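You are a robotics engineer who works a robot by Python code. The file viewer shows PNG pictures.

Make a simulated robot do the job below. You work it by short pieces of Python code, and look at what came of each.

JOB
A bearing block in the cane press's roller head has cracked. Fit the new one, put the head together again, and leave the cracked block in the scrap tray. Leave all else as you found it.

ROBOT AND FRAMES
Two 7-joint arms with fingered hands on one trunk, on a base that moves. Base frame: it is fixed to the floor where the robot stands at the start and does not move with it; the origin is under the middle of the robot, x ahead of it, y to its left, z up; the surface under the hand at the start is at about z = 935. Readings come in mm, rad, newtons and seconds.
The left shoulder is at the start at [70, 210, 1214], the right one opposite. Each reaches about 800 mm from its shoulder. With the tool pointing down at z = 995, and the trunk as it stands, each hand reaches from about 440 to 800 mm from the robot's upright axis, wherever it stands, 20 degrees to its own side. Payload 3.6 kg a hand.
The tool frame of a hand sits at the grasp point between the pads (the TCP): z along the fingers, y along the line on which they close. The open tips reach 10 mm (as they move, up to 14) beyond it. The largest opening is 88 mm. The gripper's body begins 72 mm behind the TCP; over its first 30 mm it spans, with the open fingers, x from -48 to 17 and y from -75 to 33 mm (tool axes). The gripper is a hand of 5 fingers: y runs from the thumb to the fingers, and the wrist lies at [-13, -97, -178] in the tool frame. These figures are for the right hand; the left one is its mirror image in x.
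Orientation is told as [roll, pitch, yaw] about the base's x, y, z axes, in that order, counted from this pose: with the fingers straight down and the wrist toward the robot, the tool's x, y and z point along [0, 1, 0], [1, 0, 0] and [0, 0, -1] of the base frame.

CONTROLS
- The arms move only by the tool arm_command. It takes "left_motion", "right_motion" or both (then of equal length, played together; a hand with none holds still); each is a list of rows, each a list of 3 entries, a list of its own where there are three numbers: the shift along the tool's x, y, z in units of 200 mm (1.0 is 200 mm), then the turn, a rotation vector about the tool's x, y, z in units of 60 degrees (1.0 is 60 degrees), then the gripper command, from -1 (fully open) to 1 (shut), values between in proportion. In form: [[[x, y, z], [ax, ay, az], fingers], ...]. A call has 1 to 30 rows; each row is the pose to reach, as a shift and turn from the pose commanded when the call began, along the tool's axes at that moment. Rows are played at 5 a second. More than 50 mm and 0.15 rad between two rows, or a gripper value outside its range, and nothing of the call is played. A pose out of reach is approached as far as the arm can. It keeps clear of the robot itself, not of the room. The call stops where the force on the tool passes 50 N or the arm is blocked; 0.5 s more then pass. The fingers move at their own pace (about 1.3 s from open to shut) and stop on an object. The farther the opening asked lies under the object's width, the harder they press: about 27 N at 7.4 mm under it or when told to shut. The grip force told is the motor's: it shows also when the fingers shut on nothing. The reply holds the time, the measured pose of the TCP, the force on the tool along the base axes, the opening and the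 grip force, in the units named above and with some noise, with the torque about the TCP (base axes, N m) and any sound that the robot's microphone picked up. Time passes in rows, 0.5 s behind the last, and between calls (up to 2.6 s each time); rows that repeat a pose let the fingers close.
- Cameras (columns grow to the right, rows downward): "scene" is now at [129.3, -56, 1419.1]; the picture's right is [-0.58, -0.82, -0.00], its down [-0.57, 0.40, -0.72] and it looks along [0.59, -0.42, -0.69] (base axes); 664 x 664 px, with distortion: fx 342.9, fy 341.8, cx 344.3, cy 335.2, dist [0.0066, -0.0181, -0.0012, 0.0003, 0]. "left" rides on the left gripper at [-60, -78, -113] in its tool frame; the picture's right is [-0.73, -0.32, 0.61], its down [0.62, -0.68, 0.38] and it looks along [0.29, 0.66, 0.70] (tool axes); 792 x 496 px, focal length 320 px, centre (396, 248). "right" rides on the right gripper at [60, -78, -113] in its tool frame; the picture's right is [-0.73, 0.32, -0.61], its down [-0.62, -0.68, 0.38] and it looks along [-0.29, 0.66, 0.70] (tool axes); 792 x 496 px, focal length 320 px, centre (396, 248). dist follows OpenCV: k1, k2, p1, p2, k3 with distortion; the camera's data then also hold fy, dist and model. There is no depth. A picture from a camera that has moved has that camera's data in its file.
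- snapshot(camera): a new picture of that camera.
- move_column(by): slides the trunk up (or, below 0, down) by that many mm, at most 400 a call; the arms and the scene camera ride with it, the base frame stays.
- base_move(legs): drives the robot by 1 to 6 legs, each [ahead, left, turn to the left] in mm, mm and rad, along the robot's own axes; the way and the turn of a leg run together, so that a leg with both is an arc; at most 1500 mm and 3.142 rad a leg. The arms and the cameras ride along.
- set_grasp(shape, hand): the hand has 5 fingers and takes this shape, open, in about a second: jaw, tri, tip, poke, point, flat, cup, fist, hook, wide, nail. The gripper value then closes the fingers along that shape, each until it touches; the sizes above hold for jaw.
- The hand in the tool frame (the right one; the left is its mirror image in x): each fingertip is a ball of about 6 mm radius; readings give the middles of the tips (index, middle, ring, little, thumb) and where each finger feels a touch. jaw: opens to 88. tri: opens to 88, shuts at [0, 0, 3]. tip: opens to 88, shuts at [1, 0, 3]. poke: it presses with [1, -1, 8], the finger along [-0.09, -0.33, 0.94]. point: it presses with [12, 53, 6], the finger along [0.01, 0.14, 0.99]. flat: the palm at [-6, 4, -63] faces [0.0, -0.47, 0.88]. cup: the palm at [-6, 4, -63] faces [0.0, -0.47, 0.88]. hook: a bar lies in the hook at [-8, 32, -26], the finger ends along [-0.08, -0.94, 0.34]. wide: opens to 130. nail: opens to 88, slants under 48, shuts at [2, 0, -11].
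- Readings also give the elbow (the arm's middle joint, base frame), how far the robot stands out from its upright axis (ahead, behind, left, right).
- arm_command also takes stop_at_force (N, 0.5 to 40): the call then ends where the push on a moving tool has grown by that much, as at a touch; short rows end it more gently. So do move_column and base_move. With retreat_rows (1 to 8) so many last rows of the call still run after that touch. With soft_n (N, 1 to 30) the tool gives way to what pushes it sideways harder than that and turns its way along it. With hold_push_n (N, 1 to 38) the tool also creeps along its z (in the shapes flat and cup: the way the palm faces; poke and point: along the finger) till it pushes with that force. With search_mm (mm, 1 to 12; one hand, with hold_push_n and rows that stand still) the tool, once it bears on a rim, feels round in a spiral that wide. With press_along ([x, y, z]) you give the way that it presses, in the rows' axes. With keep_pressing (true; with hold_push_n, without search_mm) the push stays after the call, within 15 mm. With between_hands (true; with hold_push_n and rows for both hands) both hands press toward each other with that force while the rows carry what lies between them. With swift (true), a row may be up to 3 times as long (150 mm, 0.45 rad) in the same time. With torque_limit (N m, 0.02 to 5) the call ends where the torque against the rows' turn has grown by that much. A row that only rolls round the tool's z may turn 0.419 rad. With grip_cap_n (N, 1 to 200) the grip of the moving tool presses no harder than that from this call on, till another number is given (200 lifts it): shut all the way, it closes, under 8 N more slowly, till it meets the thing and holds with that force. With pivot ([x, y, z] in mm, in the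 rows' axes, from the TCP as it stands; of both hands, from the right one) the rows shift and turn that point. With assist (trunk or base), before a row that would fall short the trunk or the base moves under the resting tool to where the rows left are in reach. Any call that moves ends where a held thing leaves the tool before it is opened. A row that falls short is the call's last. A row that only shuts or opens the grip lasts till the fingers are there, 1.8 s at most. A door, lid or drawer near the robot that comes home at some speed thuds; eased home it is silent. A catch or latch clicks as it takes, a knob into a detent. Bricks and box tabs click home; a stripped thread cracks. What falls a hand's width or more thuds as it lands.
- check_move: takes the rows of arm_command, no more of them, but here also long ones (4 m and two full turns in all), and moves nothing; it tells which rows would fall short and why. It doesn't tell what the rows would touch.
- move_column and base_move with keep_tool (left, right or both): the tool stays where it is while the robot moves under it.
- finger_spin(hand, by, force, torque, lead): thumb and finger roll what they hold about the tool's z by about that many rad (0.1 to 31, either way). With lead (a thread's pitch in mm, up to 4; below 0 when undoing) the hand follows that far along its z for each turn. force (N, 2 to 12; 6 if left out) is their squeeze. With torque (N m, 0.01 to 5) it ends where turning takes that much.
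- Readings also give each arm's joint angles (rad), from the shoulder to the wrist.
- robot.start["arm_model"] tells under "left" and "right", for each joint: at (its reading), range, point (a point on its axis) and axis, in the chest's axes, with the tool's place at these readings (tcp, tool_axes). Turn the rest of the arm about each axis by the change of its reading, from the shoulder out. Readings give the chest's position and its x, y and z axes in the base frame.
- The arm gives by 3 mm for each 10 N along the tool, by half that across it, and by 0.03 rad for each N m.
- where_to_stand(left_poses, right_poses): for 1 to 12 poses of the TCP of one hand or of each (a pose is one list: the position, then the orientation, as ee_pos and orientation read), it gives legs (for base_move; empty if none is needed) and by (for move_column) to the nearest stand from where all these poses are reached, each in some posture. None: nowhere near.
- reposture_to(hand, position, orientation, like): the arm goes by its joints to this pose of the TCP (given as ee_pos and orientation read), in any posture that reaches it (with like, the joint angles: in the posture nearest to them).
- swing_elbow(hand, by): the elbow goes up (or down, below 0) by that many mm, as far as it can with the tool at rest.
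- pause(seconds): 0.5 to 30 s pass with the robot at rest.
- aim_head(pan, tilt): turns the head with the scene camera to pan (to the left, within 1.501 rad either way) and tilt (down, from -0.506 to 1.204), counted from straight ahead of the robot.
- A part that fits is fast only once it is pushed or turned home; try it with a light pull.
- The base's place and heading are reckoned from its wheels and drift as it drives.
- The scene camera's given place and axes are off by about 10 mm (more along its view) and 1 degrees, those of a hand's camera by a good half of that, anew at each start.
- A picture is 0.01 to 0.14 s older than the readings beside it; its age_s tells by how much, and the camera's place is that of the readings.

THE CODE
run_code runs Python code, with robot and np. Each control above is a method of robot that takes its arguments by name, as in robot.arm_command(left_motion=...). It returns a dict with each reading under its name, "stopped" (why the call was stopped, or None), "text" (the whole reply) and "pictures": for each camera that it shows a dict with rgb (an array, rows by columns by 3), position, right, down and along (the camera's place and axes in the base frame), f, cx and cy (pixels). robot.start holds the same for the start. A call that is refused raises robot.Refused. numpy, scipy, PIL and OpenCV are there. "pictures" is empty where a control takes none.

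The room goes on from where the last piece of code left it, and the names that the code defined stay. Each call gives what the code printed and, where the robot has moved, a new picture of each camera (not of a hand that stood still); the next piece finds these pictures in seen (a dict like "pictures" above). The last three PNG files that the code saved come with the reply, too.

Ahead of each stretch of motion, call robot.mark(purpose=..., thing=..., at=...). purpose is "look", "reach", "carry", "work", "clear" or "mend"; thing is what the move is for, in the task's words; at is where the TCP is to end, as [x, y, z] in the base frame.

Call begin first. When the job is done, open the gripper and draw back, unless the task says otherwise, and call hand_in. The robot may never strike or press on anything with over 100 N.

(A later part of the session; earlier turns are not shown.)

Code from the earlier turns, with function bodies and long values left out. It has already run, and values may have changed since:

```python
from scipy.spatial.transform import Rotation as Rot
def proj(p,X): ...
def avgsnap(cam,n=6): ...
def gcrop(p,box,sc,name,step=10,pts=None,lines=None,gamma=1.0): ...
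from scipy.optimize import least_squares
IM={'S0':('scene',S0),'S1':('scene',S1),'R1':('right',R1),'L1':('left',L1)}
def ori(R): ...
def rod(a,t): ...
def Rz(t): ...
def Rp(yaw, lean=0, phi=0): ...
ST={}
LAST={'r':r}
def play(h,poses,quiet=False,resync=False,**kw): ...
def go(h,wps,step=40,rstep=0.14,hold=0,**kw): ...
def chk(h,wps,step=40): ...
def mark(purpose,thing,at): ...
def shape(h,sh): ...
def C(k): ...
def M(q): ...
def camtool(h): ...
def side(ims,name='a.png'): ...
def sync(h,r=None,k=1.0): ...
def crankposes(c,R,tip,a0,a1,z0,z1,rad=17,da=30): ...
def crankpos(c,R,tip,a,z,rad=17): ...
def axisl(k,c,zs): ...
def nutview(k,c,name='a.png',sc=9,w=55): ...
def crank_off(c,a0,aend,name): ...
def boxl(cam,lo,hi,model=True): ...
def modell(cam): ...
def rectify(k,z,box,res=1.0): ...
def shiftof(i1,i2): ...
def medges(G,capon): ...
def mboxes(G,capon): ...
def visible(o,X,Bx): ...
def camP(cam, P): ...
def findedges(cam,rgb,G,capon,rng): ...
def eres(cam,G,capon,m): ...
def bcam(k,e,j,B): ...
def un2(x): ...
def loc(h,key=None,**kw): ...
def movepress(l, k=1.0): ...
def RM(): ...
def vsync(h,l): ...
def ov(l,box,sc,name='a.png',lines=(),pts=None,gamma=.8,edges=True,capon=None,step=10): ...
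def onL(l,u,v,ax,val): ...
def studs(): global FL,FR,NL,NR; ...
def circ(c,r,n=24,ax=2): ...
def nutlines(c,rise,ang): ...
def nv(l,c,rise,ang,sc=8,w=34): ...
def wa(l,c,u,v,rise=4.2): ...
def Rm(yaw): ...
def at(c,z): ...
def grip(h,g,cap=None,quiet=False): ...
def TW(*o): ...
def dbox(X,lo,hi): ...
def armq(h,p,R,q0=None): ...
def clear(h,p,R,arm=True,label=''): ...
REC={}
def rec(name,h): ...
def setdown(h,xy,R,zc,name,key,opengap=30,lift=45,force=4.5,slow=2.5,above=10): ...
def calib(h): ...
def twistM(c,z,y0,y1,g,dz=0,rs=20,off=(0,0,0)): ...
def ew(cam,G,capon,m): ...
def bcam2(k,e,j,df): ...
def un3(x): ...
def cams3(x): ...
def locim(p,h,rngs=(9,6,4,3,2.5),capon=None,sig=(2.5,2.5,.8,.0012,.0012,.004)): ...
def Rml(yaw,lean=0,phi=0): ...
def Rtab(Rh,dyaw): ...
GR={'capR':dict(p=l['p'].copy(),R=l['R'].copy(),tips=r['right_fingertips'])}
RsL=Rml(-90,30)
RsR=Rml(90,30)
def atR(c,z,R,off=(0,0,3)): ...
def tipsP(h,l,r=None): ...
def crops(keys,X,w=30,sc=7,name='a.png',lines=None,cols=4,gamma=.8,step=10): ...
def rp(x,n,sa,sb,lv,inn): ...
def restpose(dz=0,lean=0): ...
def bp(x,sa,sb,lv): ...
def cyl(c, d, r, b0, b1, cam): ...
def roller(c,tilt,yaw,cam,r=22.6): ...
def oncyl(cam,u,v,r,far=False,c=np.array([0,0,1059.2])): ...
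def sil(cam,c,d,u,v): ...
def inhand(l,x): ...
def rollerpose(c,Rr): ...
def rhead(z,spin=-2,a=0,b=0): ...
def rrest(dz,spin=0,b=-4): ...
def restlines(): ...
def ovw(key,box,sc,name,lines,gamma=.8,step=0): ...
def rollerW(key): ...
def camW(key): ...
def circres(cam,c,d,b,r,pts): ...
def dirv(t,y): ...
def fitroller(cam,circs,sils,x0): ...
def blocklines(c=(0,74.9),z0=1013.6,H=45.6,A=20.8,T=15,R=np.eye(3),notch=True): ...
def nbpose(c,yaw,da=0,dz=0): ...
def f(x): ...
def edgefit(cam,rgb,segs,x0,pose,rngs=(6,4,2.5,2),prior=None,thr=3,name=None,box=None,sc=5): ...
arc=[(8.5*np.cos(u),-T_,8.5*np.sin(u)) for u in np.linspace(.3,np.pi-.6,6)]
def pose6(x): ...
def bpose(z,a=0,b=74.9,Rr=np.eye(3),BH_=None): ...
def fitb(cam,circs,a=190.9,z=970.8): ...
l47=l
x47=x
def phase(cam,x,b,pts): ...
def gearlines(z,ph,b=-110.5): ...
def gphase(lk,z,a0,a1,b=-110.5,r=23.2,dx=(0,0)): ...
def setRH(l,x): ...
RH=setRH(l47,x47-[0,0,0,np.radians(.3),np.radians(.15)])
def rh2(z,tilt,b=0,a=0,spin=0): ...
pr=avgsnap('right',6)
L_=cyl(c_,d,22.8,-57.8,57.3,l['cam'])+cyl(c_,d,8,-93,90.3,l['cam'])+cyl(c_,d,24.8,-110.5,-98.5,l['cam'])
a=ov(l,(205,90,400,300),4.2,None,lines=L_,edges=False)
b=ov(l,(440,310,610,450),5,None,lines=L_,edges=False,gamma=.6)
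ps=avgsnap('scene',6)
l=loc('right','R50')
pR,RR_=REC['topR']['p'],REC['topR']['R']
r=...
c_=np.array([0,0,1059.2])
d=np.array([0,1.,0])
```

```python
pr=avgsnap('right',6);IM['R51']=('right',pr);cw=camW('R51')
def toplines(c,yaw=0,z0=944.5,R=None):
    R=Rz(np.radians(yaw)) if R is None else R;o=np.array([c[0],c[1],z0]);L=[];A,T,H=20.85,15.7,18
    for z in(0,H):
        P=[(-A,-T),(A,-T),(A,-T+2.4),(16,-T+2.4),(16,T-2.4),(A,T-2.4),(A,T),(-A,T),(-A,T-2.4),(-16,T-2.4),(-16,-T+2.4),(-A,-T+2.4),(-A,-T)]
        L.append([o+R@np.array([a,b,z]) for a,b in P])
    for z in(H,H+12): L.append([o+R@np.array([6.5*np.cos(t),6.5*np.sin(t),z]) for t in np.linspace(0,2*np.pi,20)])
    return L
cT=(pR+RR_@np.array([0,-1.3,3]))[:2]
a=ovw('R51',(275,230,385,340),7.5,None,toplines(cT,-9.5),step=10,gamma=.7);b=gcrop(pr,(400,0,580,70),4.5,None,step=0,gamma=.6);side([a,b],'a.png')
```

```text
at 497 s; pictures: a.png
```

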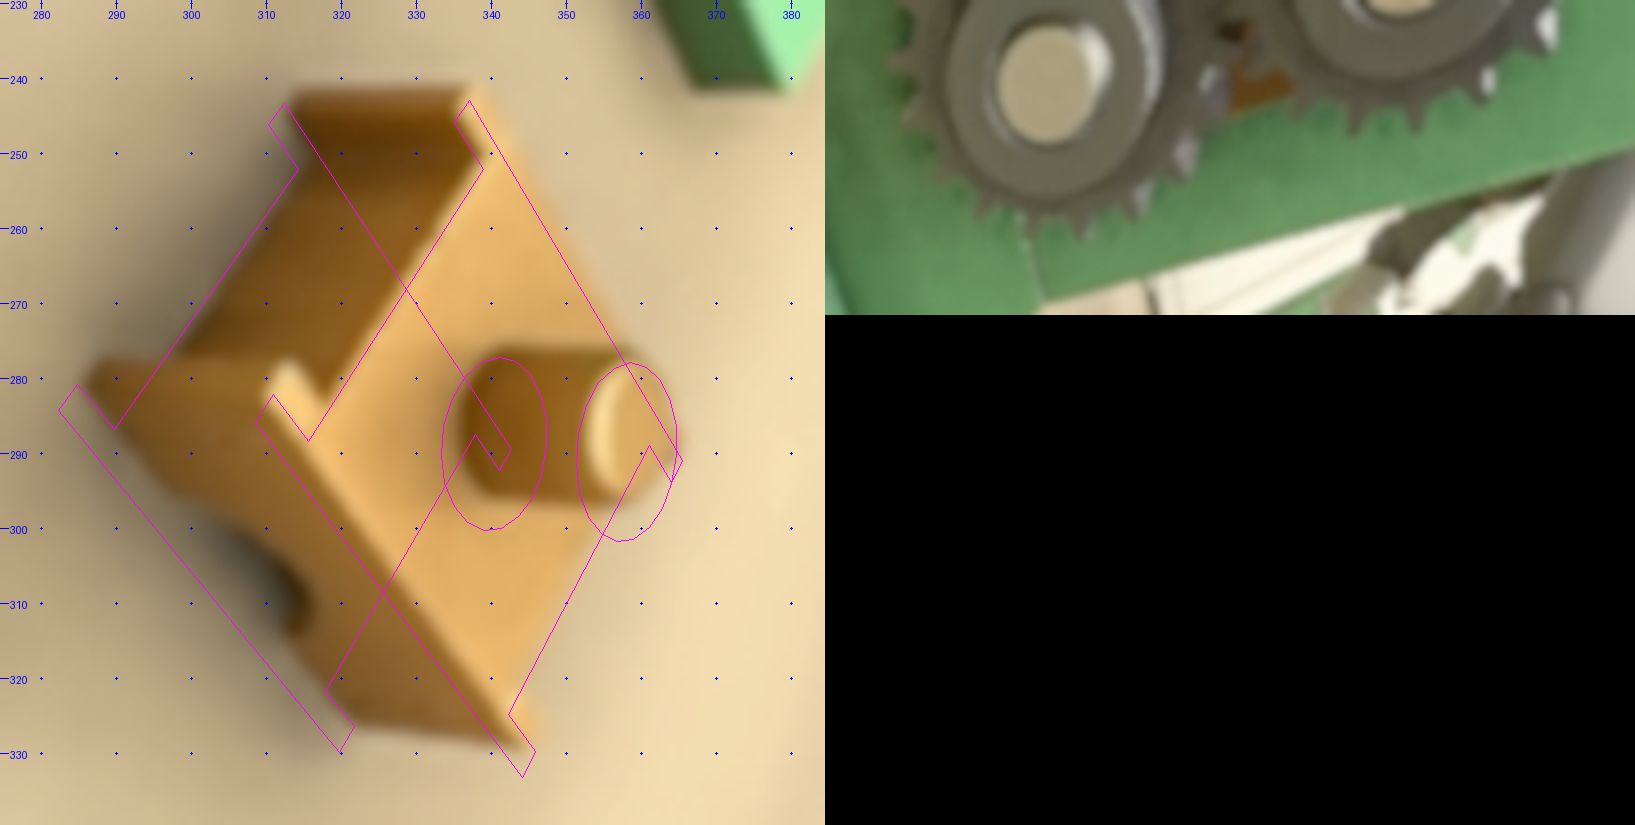

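```python
TA,TT,TH=20.85,15.7,18
def fitpts(cam,ob,x0,sig):
    x0=np.array(x0,float)
    def f(x):
        R,t=pose6(x);return np.r_[(proj(cam,np.array([o[0] for o in ob],float)@R.T+t)-np.array([o[1] for o in ob],float)).ravel(),(x-x0)/np.array(sig)]
    o=least_squares(f,x0,x_scale='jac');sd=np.sqrt(np.diag(np.linalg.inv(o.jac.T@o.jac)))*.6
    print('pos',o.x[:3],'rot',np.degrees(o.x[3:]),'sd',sd[:3],np.degrees(sd[3:]),'res',o.fun[:-6].round(1));return o.x
ob=[((-TA,TT,0),(313.5,241.3)),((-TA,TT,TH),(338,240.5)),((-TA,-TT,0),(285.5,281)),((-TA,-TT,TH),(310.3,281.3)),((TA,-TT,0),(321.5,326)),((TA,-TT,TH),(344.5,329.5)),((0,0,TH+12),(359,286.5))]
x=fitpts(cw,ob,[*cT,944.5,0,0,np.radians(-9.5)],[5,5,.7,.002,.002,.2])
print(GR['topR'])
```

```text
pos [  57.28 -276.58  943.96] rot [-0.01 -0.   -9.64] sd [0.4  0.25 0.36] [0.07 0.07 0.39] res [ 0.5 -0.6  0.4 -0.4 -1.1 -0.3  0.1  0.8 -0.4  0.4  0.7  0.2  0.4 -0. ]
{'p': array([  -1.25,  -74.88, 1088.34]), 'R': array([[-0.86,  0.01,  0.51],
       [ 0.01,  1.  , -0.  ],
       [-0.51,  0.  , -0.86]]), 'tips': [[0.6, 8.2, 4.0], [-7.0, -3.7, -45.1], [-19.8, -5.7, -52.2], [-30.2, -7.3, -56.3], [0.6, -10.9, 3.2]]}
at 497 s; pictures: none, as the robot has not moved
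```

```python
p,R=camtool('right');ST['right']['p']=p;ST['right']['R']=R
Rg=Rz(x[5])@Rp(90,30);pg=np.array([x[0],x[1],x[2]+18+8.2])-Rg@np.array([0.5,-1.0,3.3])
r=go('right',[(pg+[0,0,16],Rg,40),(pg,Rg,26)],step=5,stop_at_force=5)
if not r['stopped']:
    r=grip('right',0,14)
    pr=avgsnap('right',6);IM['R52']=('right',pr);xT0=x.copy();pT0=camtool('right')
    mark('carry','right top block',GR['topR']['p']*0+M(GR['topR']['p']))
    p=ST['right']['p'];q=M(GR['topR']['p'])
    r=go('right',[(p+[0,0,45],None,None),((25,-200,1120),RsR,None),(q+[0,-45,62],RsR,None),(q+[0,-4,56],RsR,None),(q+[0,0,51],RsR,None)],step=30)
    print(r['right_fingertips'])
    pr=avgsnap('right',6);IM['R53']=('right',pr);l=locim(pr,'right');print(l['p'],np.degrees(ori(l['R'])),l['n'],l['med'],l['sd'][:3])
    side([gcrop(IM[k][1],(320,230,450,360),6.3,None,gamma=.65) for k in('R52','R53')],'a.png')
```

```text
t=499.5 right P=[  54.3 -276.4  973.1] ori=[-30.02   0.17  80.34] F=[ 0.38 -0.2  -0.5 ] T=[-0.    0.01  0.01] gap=23.7 gf=0.1 stop=None | cam P=[  56.36 -275.77  973.98] cmd=[  56.24 -275.39  973.26]
   > right joints allow a turn about the tool's z of: [2.443, 0.0]
t=501.2 right P=[  54.46 -276.56  972.7 ] ori=[-29.91   0.17  80.34] F=[ 0.04  0.22 -0.7 ] T=[0.01 0.   0.04] gap=5.8 gf=13.9 stop=None | cam P=[  56.4  -275.94  973.57] cmd=[  56.24 -275.39  973.26]
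   > left_mean force: [-0.24, -0.15, -0.01]
   > right_mean force: [-0.08, 0.03, 0.26]
   > right_touch: [[0.2, 6.4, 4.7], -, -, -, [-1.1, -5.4, 2.6]]
   > right joints allow a turn about the tool's z of: [2.443, 0.0]
[[1.8, 9.3, 2.9], [-7.4, -3.0, -45.3], [-20.9, -5.5, -51.1], [-30.6, -6.6, -55.7], [0.0, -9.6, 2.9]]
t=505.0 right P=[ -10.85  -78.84 1138.3 ] ori=[-29.97   0.11  90.59] F=[-0.07 -0.44 -1.  ] T=[0.01 0.   0.  ] gap=5.9 gf=13.6 stop=None | cam P=[  -9.49  -77.53 1138.16] cmd=[  -8.93  -78.77 1139.34]
   > right_touch: [[-0.3, 6.0, 3.2], -, -, -, [-0.2, -6.2, 2.5]]
   > right joints allow a turn about the tool's z of: [1.047, -2.967]
[[1.8, 9.3, 2.9], [-6.5, -1.9, -49.2], [-21.1, -5.4, -53.8], [-30.7, -6.4, -56.9], [0.5, -9.6, 3.0]]
[  -0.84  -74.53 1138.16] [-29.91   0.08  89.88] 249 0.5168476817861931 [0.37 0.26 0.28]
at 505 s; pictures: scene, right, a.png
```

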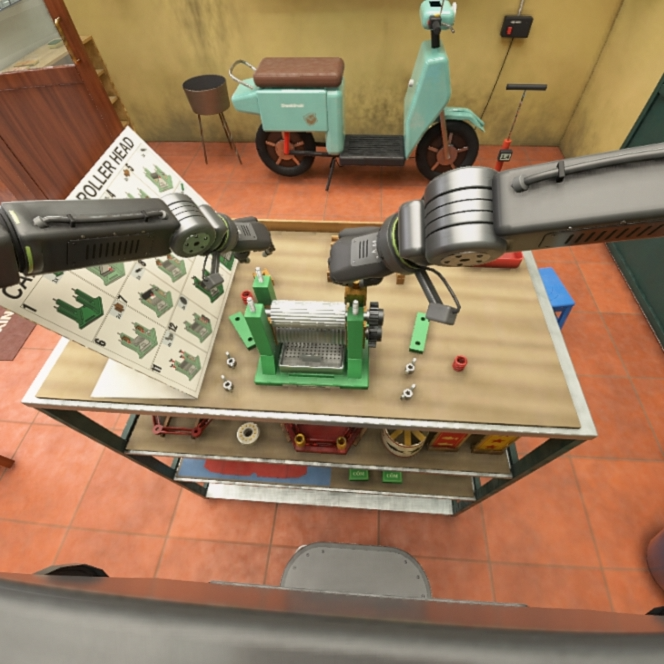

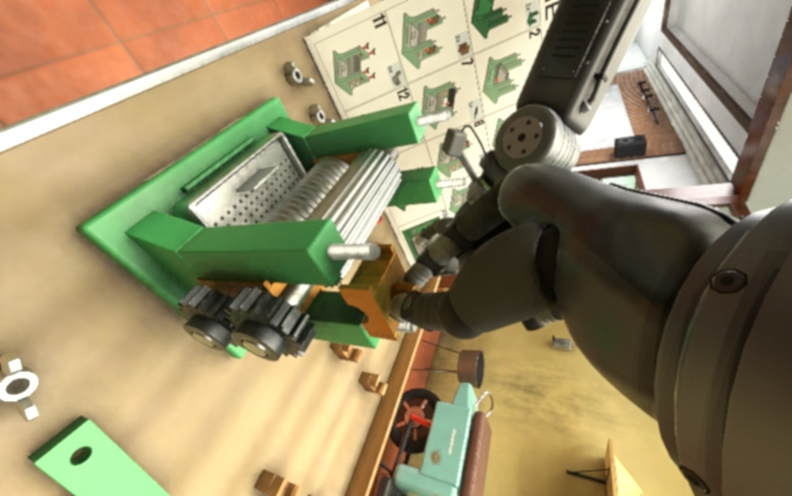

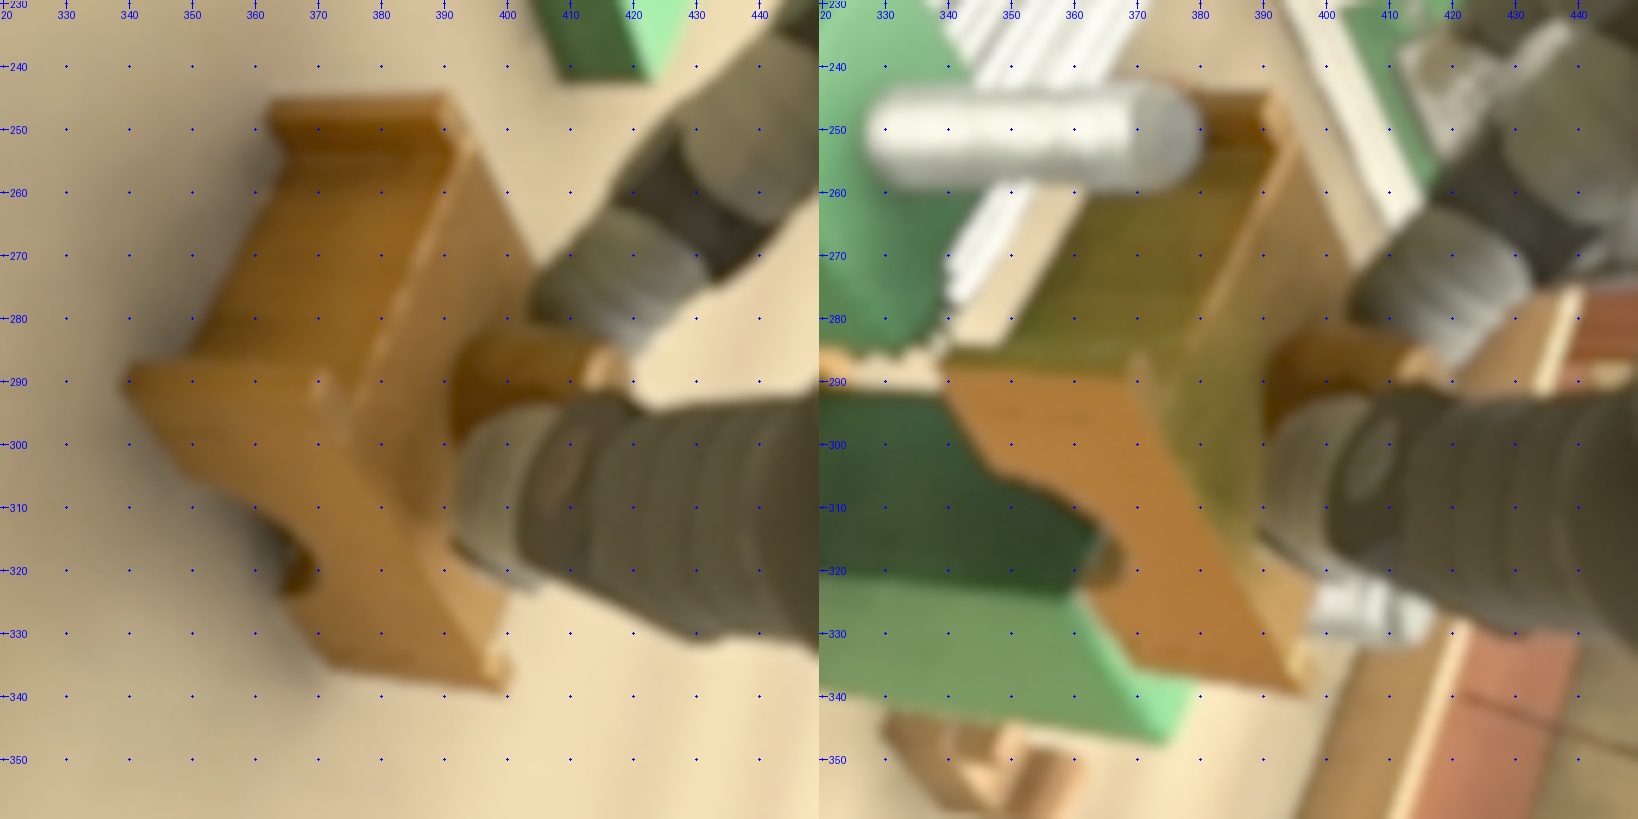

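```python
PT=[(-TA,TT,TH),(-TA,-TT,0),(-TA,-TT,TH),(TA,-TT,0),(TA,-TT,TH),(-8.5,-TT,0),(8.5,-TT,0)]
o52=list(zip(PT,[(391,244),(338.5,290.7),(368.7,292),(372,335),(399,339.7),(349,305),(363.5,324)]))
o53=list(zip(PT,[(391.5,243.7),(338,289),(368.3,290),(369.3,335.3),(397,340),(347,304.3),(360.3,323)]))
x52=fitpts(camW('R52'),o52,xT0,[2,2,2,.05,.05,.05]);print(x52[:3]-xT0[:3],np.degrees(x52[3:]-xT0[3:]))
x53=fitpts(l['cam'],o53,[0,-74.9,1109,0,0,0],[2,2,2,.05,.05,.05])
TS=[((-TA,TT,9),(-TA,TT,17)),((-TA+1,-TT,0),(-9.5,-TT,0)),((9.5,-TT,0),(TA-1,-TT,0)),((TA,-TT,1),(TA,-TT,17)),((-16,-5,0),(-16,8,0)),((-TA+1,TT,TH),(-2,TT,TH)),((-TA,-TT+2.4,0.5),(-TA,-TT+2.4,4))]+list(zip(arc[:-1],arc[1:]))
f52=edgefit(camW('R52'),IM['R52'][1]['rgb'],TS,x52,pose6,rngs=(2.5,2),prior=lambda x:(x-xT0)/[2,2,2,.05,.05,.05],box=(320,230,450,360),sc=6)
print(f52['x'][:3]-xT0[:3],np.degrees(f52['x'][3:]-xT0[3:]),f52['res'])
f53=edgefit(l['cam'],IM['R53'][1]['rgb'],TS,x53,pose6,rngs=(2.5,2),prior=lambda x:(x-[0,-74.9,1109,0,0,0])/[2,2,2,.05,.05,.05],box=(320,230,450,360),sc=6)
print(f53['x'][:3],np.degrees(f53['x'][3:]),f53['sd'][:3],np.degrees(f53['sd'][3:]),f53['res']);side([f52['im'],f53['im']],'a.png')
```

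```text
pos [  59.82 -275.81  944.32] rot [-0.1  -0.29 -7.57] sd [0.69 0.32 0.47] [0.6  0.47 0.44] res [ 0.5 -0.2 -0.8 -0.3  0.3  0.2 -0.3  0.6  0.9 -0.3 -0.1  0.3 -0.8 -0.4]
[2.54 0.77 0.36] [-0.09 -0.29  2.07]
pos [   1.62  -74.25 1108.52] rot [-0.26  0.99  0.53] sd [0.63 0.42 0.47] [0.61 0.45 0.44] res [ 0.1 -0.3 -1.1 -0.6  0.3  0.6 -0.4  0.4  0.4 -0.1  0.4 -0.3  0.1  0.2]
[2.38 0.43 0.47] [ 0.18 -0.24  1.88] [-0.01, 0.1, 0.28, 0.07, -0.26, -0.27, 0.35, -0.16, 0.43, 0.22, 0.43, 0.28]
[   1.62  -74.28 1109.03] [1.49 0.2  0.49] [0.88 0.65 0.65] [1.43 1.6  0.96] [0.25, 0.01, 0.34, -0.0, -0.71, -0.32, 0.41, 0.26, 0.77, 0.37, 0.48, 0.35]
at 505 s; pictures: a.png
```

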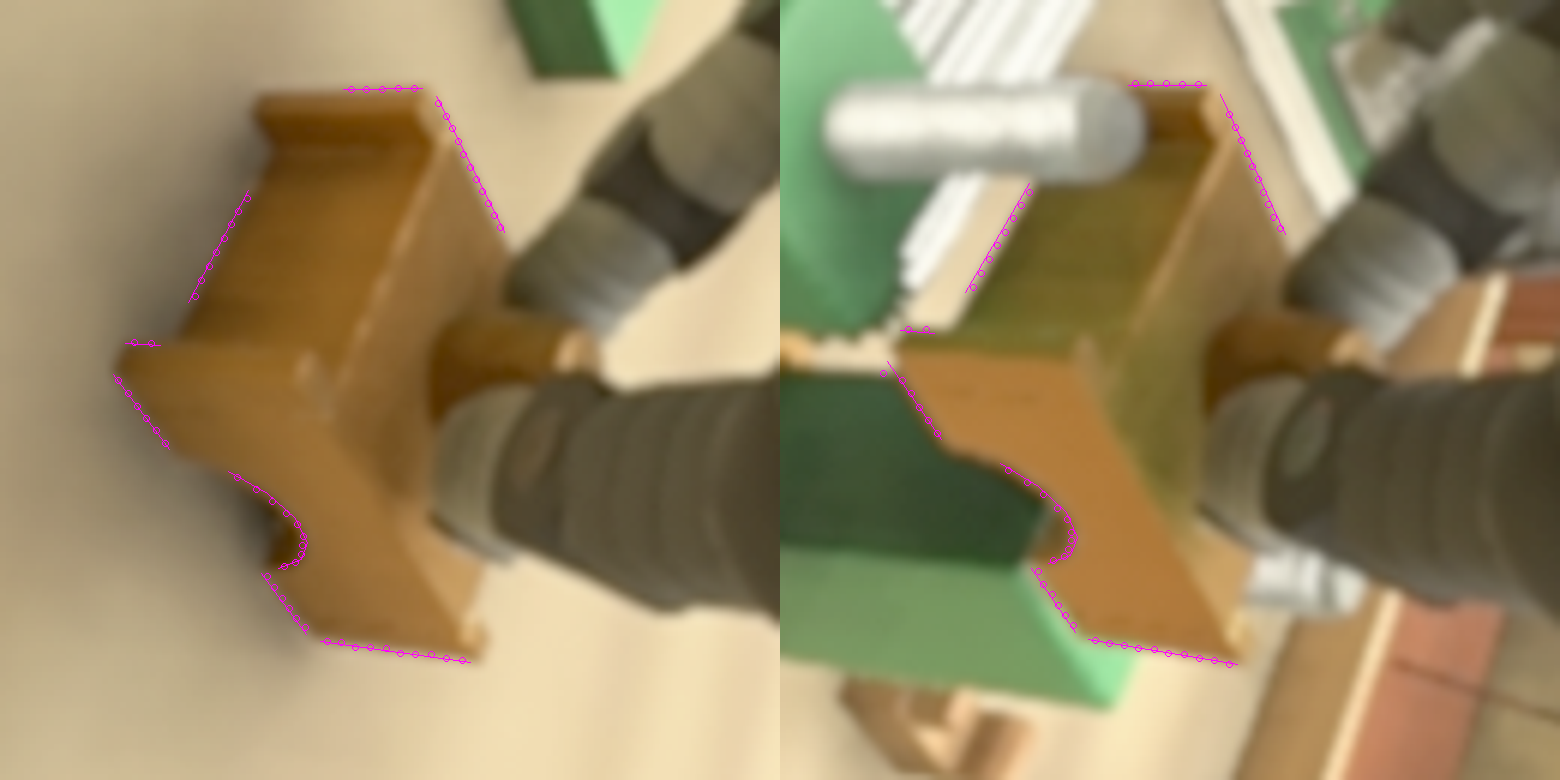

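```python
vsync('right',l)
def mkBH(l,x): Rb=Rot.from_rotvec(x[3:]).as_matrix();return dict(p=l['R'].T@(x[:3]-l['p']),R=l['R'].T@Rb)
BH=mkBH(l,np.r_[0.8,-74.5,1108.6,0,np.radians(.5),np.radians(.5)])
ps=[(*bpose(z,b=-74.9),0) for z in(1107.5,1106,1104.5,1103,1101.5,1100,1098,1095,1091,1086,1081,1076,1071,1067,1064,1062,1060,1058,1056,1054)]
r=play('right',ps,stop_at_force=5)
print(r['right_fingertips'])
l=loc('right','R54')
ov(l,(250,180,480,400),4.5,'a.png',lines=toplines((0,-74.9),0,1059.2),step=0,gamma=.65)
```

```text
t=509.7 right P=[ -11.56  -79.59 1088.4 ] ori=[-30.37   0.    90.02] F=[ 0.23 -1.08  0.2 ] T=[ 0.01 -0.01  0.  ] gap=6.7 gf=14.2 stop=stopped in row 20 (right hand): the force on the tool changed by as much as was asked; the commanded pose now lies on the row's line, as far along as the tool got | cam P=[ -10.36  -78.86 1088.27] cmd=[ -10.96  -79.23 1088.34]
   > right_touch: [[-0.2, 7.8, 4.0], -, -, -, [-1.3, -4.8, 1.8]]
   > right joints allow a turn about the tool's z of: [1.047, -2.967]
   > stopped in row 20 (right hand): the force on the tool changed by as much as was asked; the commanded pose now lies on the row's line, as far along as the tool got
[[1.3, 10.1, 3.4], [-6.5, -1.9, -49.2], [-21.1, -5.4, -55.0], [-30.6, -4.9, -58.6], [0.4, -9.0, 2.2]]
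loc right: tool in head frame [  -2.57  -75.58 1088.68] ori [-30.31  -0.01  89.36] corr [ 0.14 -0.72  0.32] [0.08 0.02 0.01] n=241 med=0.72 sd=[0.36 0.25 0.25]
at 510 s; pictures: scene, right, a.png
```

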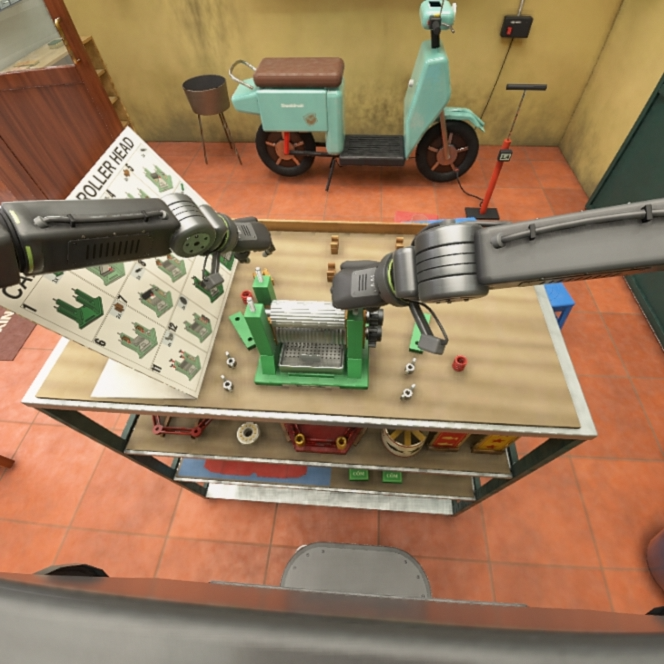

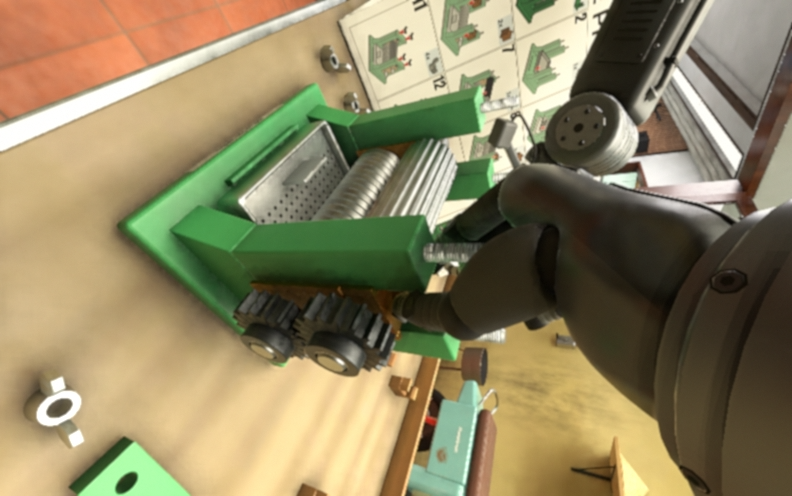

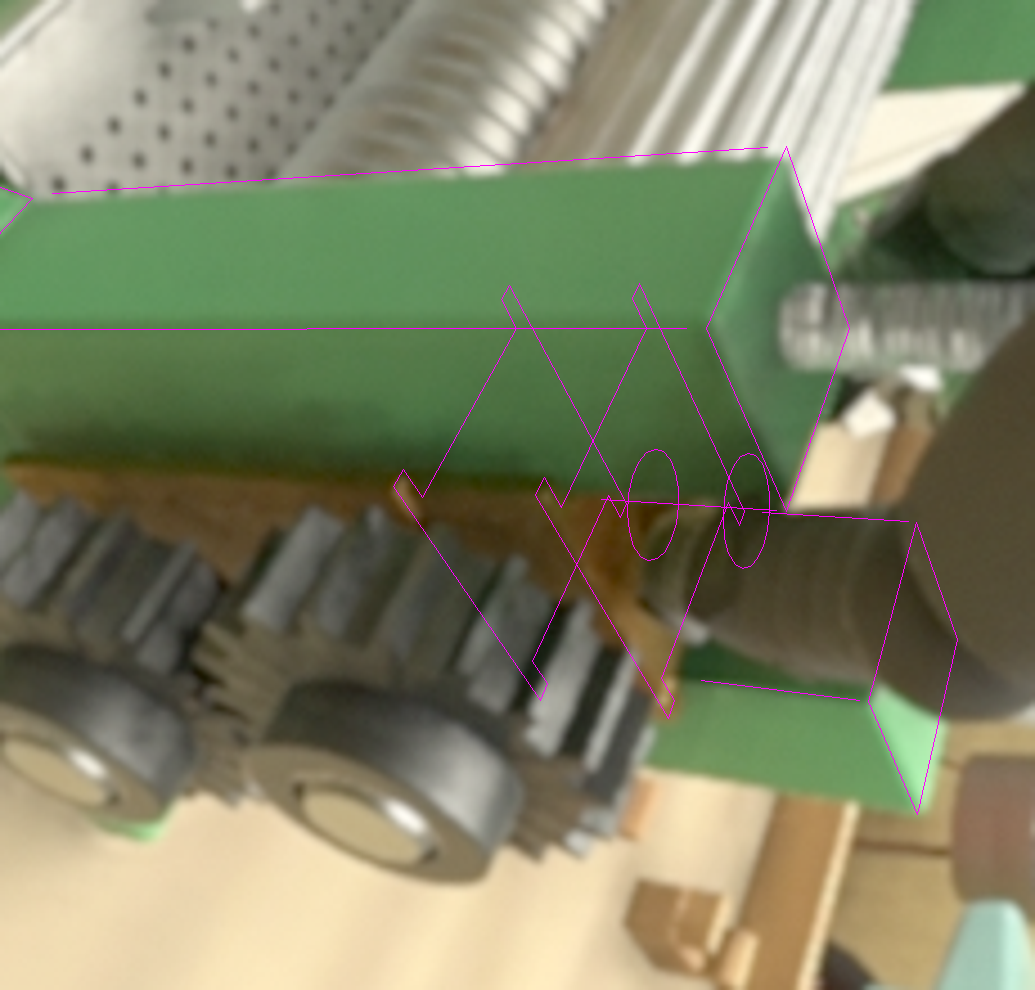

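```python
vsync('right',l)
mark('clear','right top block',at((-2,-75),1145))
r=grip('right',17,quiet=True);print(r['right_force'],r['right_finger_gap'])
p=ST['right']['p']
r=go('right',[(p+[0,0,20],None,18),(p+[0,-3,58],None,22)],step=18,quiet=True)
mark('reach','right spring',REC['sprR']['p'])
pS,RS=REC['sprR']['p'],REC['sprR']['R']
r=go('right',[(p+[-3,-60,66],None,30),((-26,-245,1075),RS,40),(pS+[0,0,36],RS,44)],step=36)
shape('right','tri')
pl=avgsnap('left',4);IM['L58']=('left',pl)
pL,RL=REC['topL']['p'],REC['topL']['R'];cT=(pL+RL@np.array([0,-1.1,2.5]))[:2]
q=proj(camW('L58'),[[*cT,958]])[0]
a=ovw('L58',(q[0]-55,q[1]-55,q[0]+55,q[1]+55),7.5,None,toplines(cT,30.5),step=10,gamma=.7)
pr=avgsnap('right',6);IM['R55']=('right',pr)
def sprlines(c,z0=944.5,H=24,r=10.5): return [circ([c[0],c[1],z0],r),circ([c[0],c[1],z0+H],r),circ([c[0],c[1],z0+H],7)]
cS=(pS+RS@np.array([0,-1.5,3]))[:2];q=proj(camW('R55'),[[*cS,958]])[0]
b=ovw('R55',(q[0]-45,q[1]-45,q[0]+45,q[1]+45),9,None,sprlines(cS),step=10,gamma=.7);side([a,b],'a.png')
```

```text
[-0.3, -1.4, 2.4] 18.1
t=515.9 right P=[ -29.56 -266.35  999.7 ] ori=[-30.65   0.11  81.02] F=[ 0.15  1.2  -0.2 ] T=[-0.02  0.    0.01] gap=43.0 gf=0.1 stop=None | cam P=[ -27.93 -265.32  998.05] cmd=[ -28.96 -265.01  999.19]
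   > right joints allow a turn about the tool's z of: [1.396, -0.349]
[[7.5, 47.6, 2.7], [-8.3, 46.8, 4.0], [-21.2, -6.7, -46.5], [-31.0, -7.1, -51.6], [0.0, -50.8, 1.1]] 85.9
at 517 s; pictures: scene, right, a.png
```

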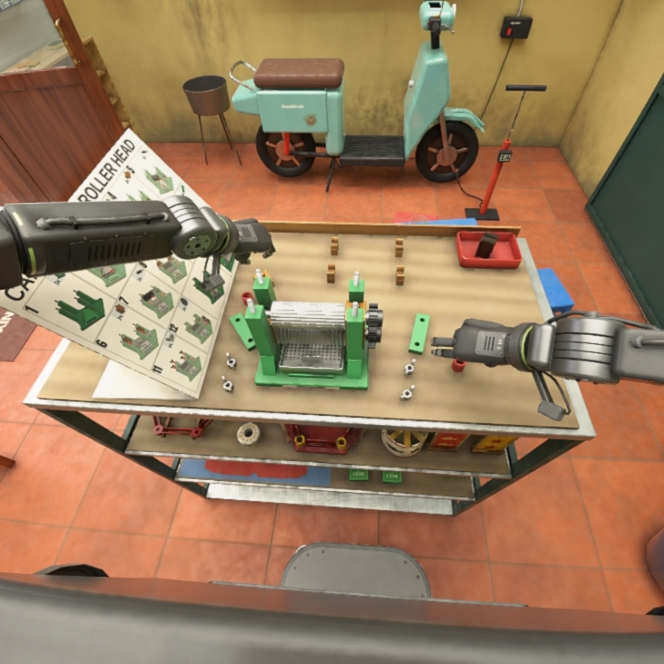

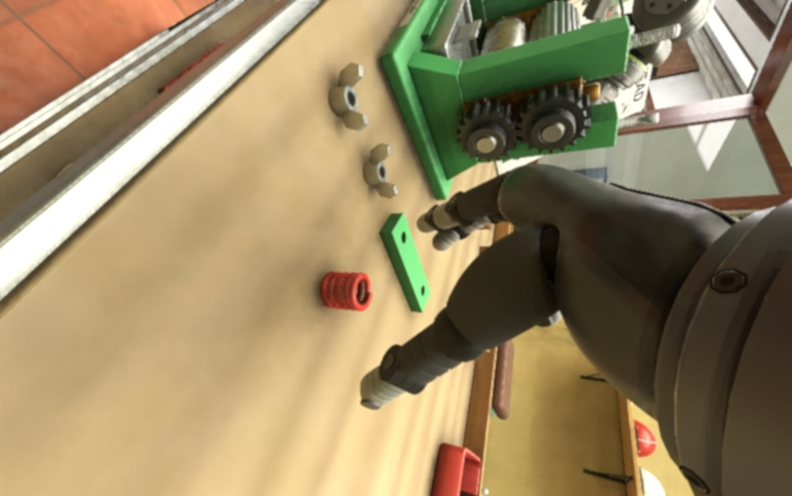

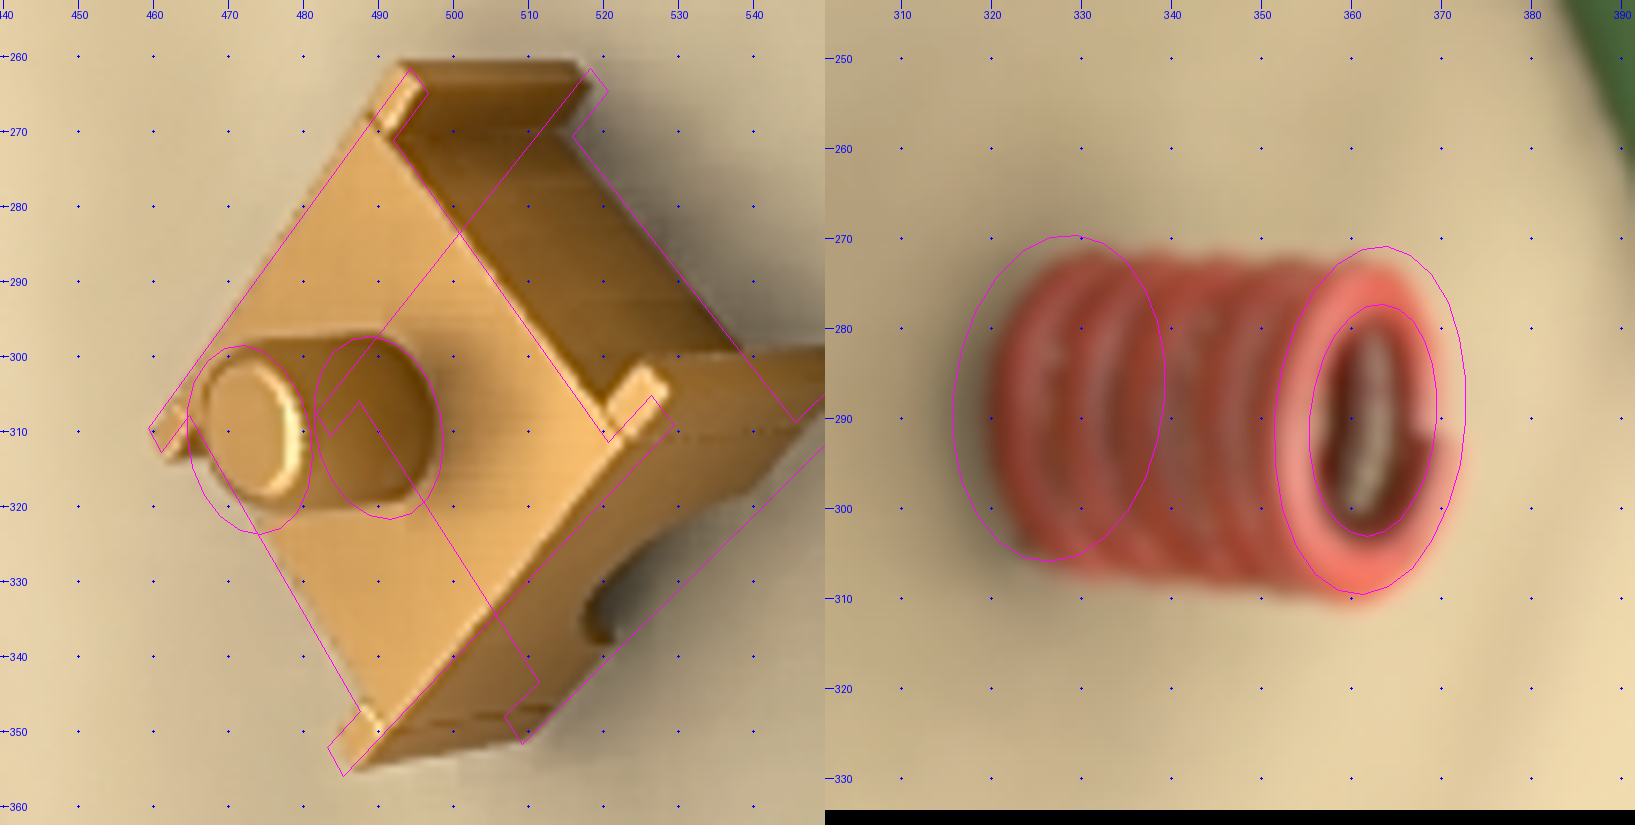

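```python
ob=[((-TA,-TT,TH),(492.7,260.3)),((-TA,-TT,0),(516,260.3)),((-TA,TT,TH),(528.8,304.5)),((TA,TT,TH),(487,355.3)),((TA,TT,0),(509.7,351)),((TA,-TT,TH),(459.8,311)),((0,0,TH+12),(473,309.5))]
x=fitpts(camW('L58'),ob,[*cT,944.5,0,0,np.radians(30.5)],[5,5,.7,.002,.002,.2]);xT0=x.copy()
p,R=camtool('left');print(p,ST['left']['p']);ST['left']['p']=p;ST['left']['R']=R
Rg=Rz(x[5])@Rp(-90,30);pg=np.array([x[0],x[1],x[2]+18+8.2])-Rg@np.array([-0.7,-0.5,2.6])
mark('reach','left top block',pg)
r=go('left',[(pg+[0,0,16],Rg,28),(pg,Rg,26)],step=6,stop_at_force=5)
if not r['stopped']:
    r=grip('left',0,14)
    pl=avgsnap('left',4);IM['L59']=('left',pl)
    q=M(GR['topL']['p']);mark('carry','left top block',q)
    p=ST['left']['p']
    wps=[(p+[0,0,45],None,None),((105,128,1125),Rtab(RsL,18),None),(q+[25,48,72],Rtab(RsL,4),None),(q+[0,30,66],RsL,None),(q+[0,3,56],RsL,None),(q+[0,0,51],RsL,None)]
    for w in wps[1:]: clear('left',w[0],w[1])
    chk('left',wps+[(q,RsL,None)])
```

```text
pos [167.74 129.76 944.23] rot [ 0.   -0.01 33.32] sd [0.39 0.12 0.36] [0.07 0.07 0.33] res [-0.3 -0.2  0.2 -0.2 -0.   0.4 -0.1  0.1  1.   0.1 -0.3 -0.5 -0.6  0.1]
[ 165.21  129.26 1020.35] [ 165.67  129.31 1020.51]
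t=520.4 left P=[167.94 128.93 974.6 ] ori=[ 29.91   0.   -56.89] F=[-0.77 -0.87  0.1 ] T=[-0.01  0.02  0.02] gap=25.8 gf=0.1 stop=None | cam P=[169.13 129.51 974.94] cmd=[167.44 128.96 973.03]
   > left joints allow a turn about the tool's z of: [0.0, -2.618]
t=522.0 left P=[167.88 129.12 974.3 ] ori=[ 29.97  -0.06 -56.89] F=[ 0.46  0.88 -0.1 ] T=[0.01 0.01 0.02] gap=6.3 gf=14.0 stop=None | cam P=[169.12 129.85 974.61] cmd=[167.44 128.96 973.03]
   > left_mean force: [-0.03, 0.13, -0.12]
   > left_touch: [[-0.3, 5.7, 2.9], -, -, -, [-0.5, -5.5, 2.7]]
   > right_mean force: [0.06, -0.06, 0.09]
   > left joints allow a turn about the tool's z of: [0.0, -2.618]
[[-1.4, 8.5, 2.7], [6.8, -3.2, -44.8], [20.7, -6.3, -50.8], [30.4, -6.9, -55.6], [0.4, -9.9, 2.0]]
 sheet 69(#14) head 58(#11) table 201(#6) ikerr 0.0 margin 0.72 elbow [-238.  358. 1331.]
 sheet 92(#14) head 52(#11) table 236(#6) ikerr 0.0 margin 0.48 elbow [-299.  393. 1337.]
 sheet 96(#14) head 45(#11) table 230(#6) ikerr 0.0 margin 0.39 elbow [-304.  395. 1335.]
 sheet 95(#14) head 40(#11) table 220(#6) ikerr 0.0 margin 0.37 elbow [-284.  386. 1337.]
 sheet 93(#14) head 37(#11) table 215(#6) ikerr 0.0 margin 0.37 elbow [-282.  385. 1336.]
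every row is in reach
left fingertips at the last pose, as now bent (base frame): [[530.0, -120.0, 1087.0], [518.0, -104.0, 1133.0], [527.0, -104.0, 1145.0], [533.0, -104.0, 1154.0], [536.0, -102.0, 1088.0]]
at 522 s; pictures: scene, left
```

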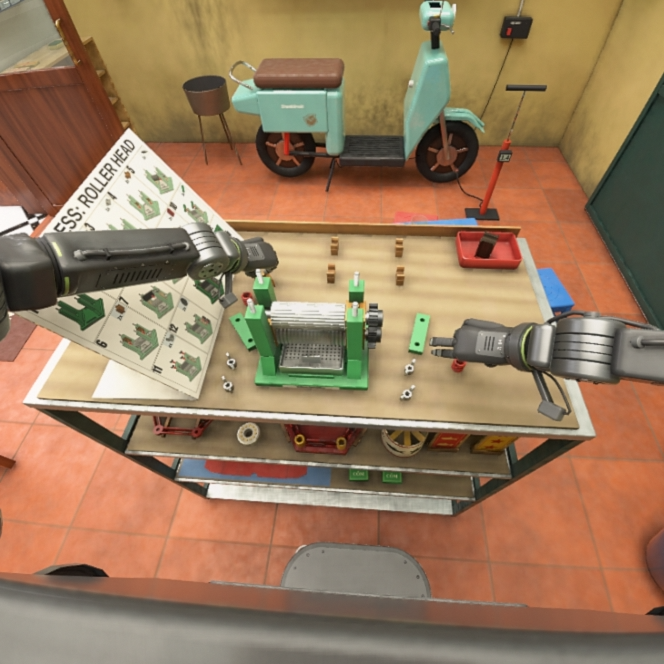

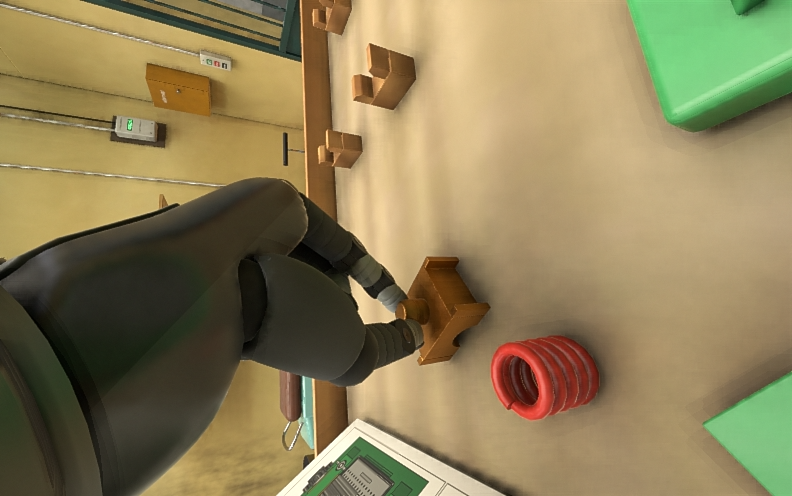

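```python
r=go('left',wps,step=30)
print(r['left_fingertips'])
pl=avgsnap('left',4);IM['L60']=('left',pl);l=locim(pl,'left');print(l['p'],np.degrees(ori(l['R'])),l['n'],l['med'],l['sd'][:3])
side([gcrop(IM[k][1],(380,245,510,375),6.3,None,gamma=.65) for k in('L59','L60')],'a.png')
```

```text
t=523.7 left P=[ 146.93  128.41 1061.8 ] ori=[ 30.14   0.06 -62.04] F=[-0.28  0.54  0.2 ] T=[-0.03  0.03  0.  ] gap=0.0 gf=8.0 stop=stopped in row 6 (left hand): the held thing left the tool; the commanded pose is now the measured one | cam P=[ 145.99  130.06 1061.21] cmd=[ 146.46  129.24 1061.51]
   > left joints allow a turn about the tool's z of: [0.0, 0.0]
   > stopped in row 6 (left hand): the held thing left the tool; the commanded pose is now the measured one
[[-1.1, 5.2, 4.2], [8.1, -2.3, -39.8], [21.4, -6.4, -47.0], [29.8, -6.7, -51.8], [0.1, -5.7, 2.5]]
[ 155.72  131.5  1061.08] [ 30.23  -0.02 -62.52] 41 0.27832263238294325 [0.32 0.5  0.76]
at 524 s; pictures: scene, left, a.png
```

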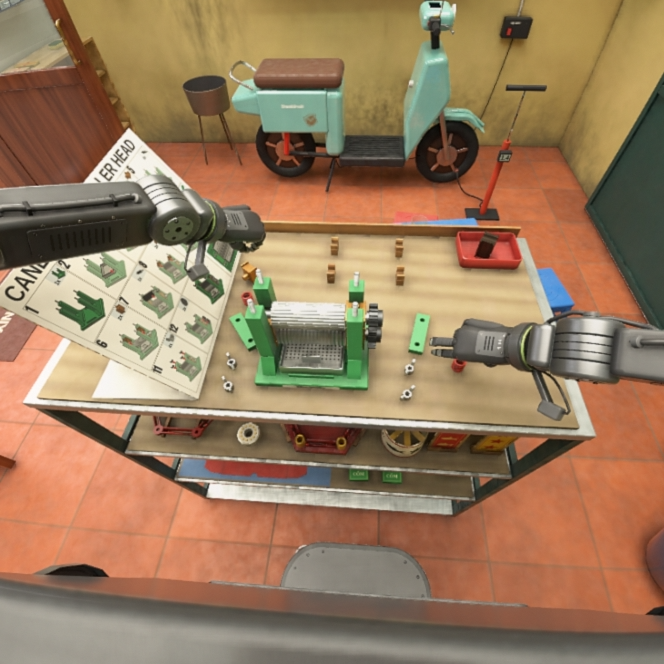

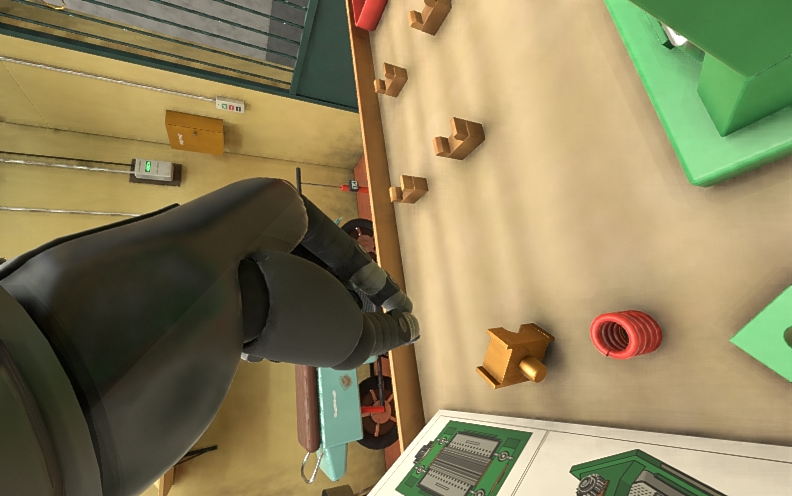

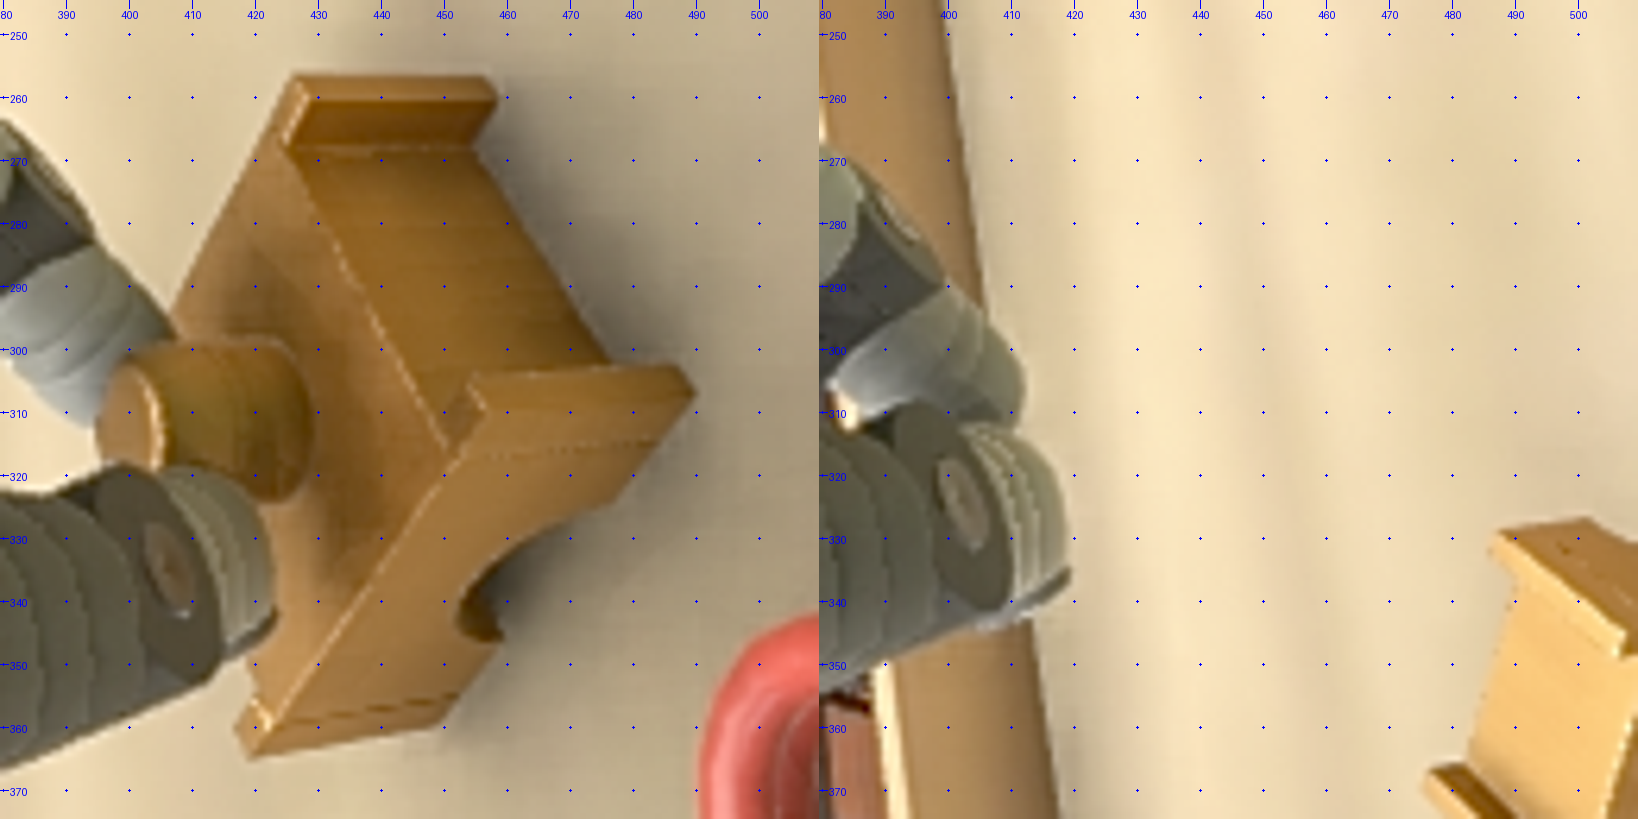

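```python
mark('mend','left top block',[168,140,970])
ps=avgsnap('scene',6);IM['S8']=('scene',ps)
a=gcrop(IM['L60'][1],(465,310,570,400),8.5,None,gamma=.75);b=gcrop(ps,(225,245,285,320),10,None,gamma=.75);side([a,b],'a.png')
print(LAST['r']['text'][-600:])
```

```text
[-31.0, -7.1, -51.6], [0.0, -50.8, 1.1]]
right_joint angles: [1.513, 1.103, -2.065, 2.154, 0.627, -0.417, 0.0]
right_elbow: [100.2, -650.4, 1295.1]
left joints allow a turn about the tool's z of: [0.0, 0.0]
trunk travel left (down, up): [-850.0, 90.0]
robot x, y, heading: [20.0, -133.2, -0.304]
stands out: [668.0, 267.0, 501.0, 545.0]
chest position: [24.2, -134.3, 1313.5]
chest axes: [[0.9545, -0.2982, -0.0037], [0.2982, 0.9545, 0.0003], [0.0034, -0.0014, 1.0]]
head pan, tilt: [0.049, 0.948]
stopped in row 6 (left hand): the held thing left the tool; the commanded pose is now the measured one
at 524 s; pictures: a.png
```

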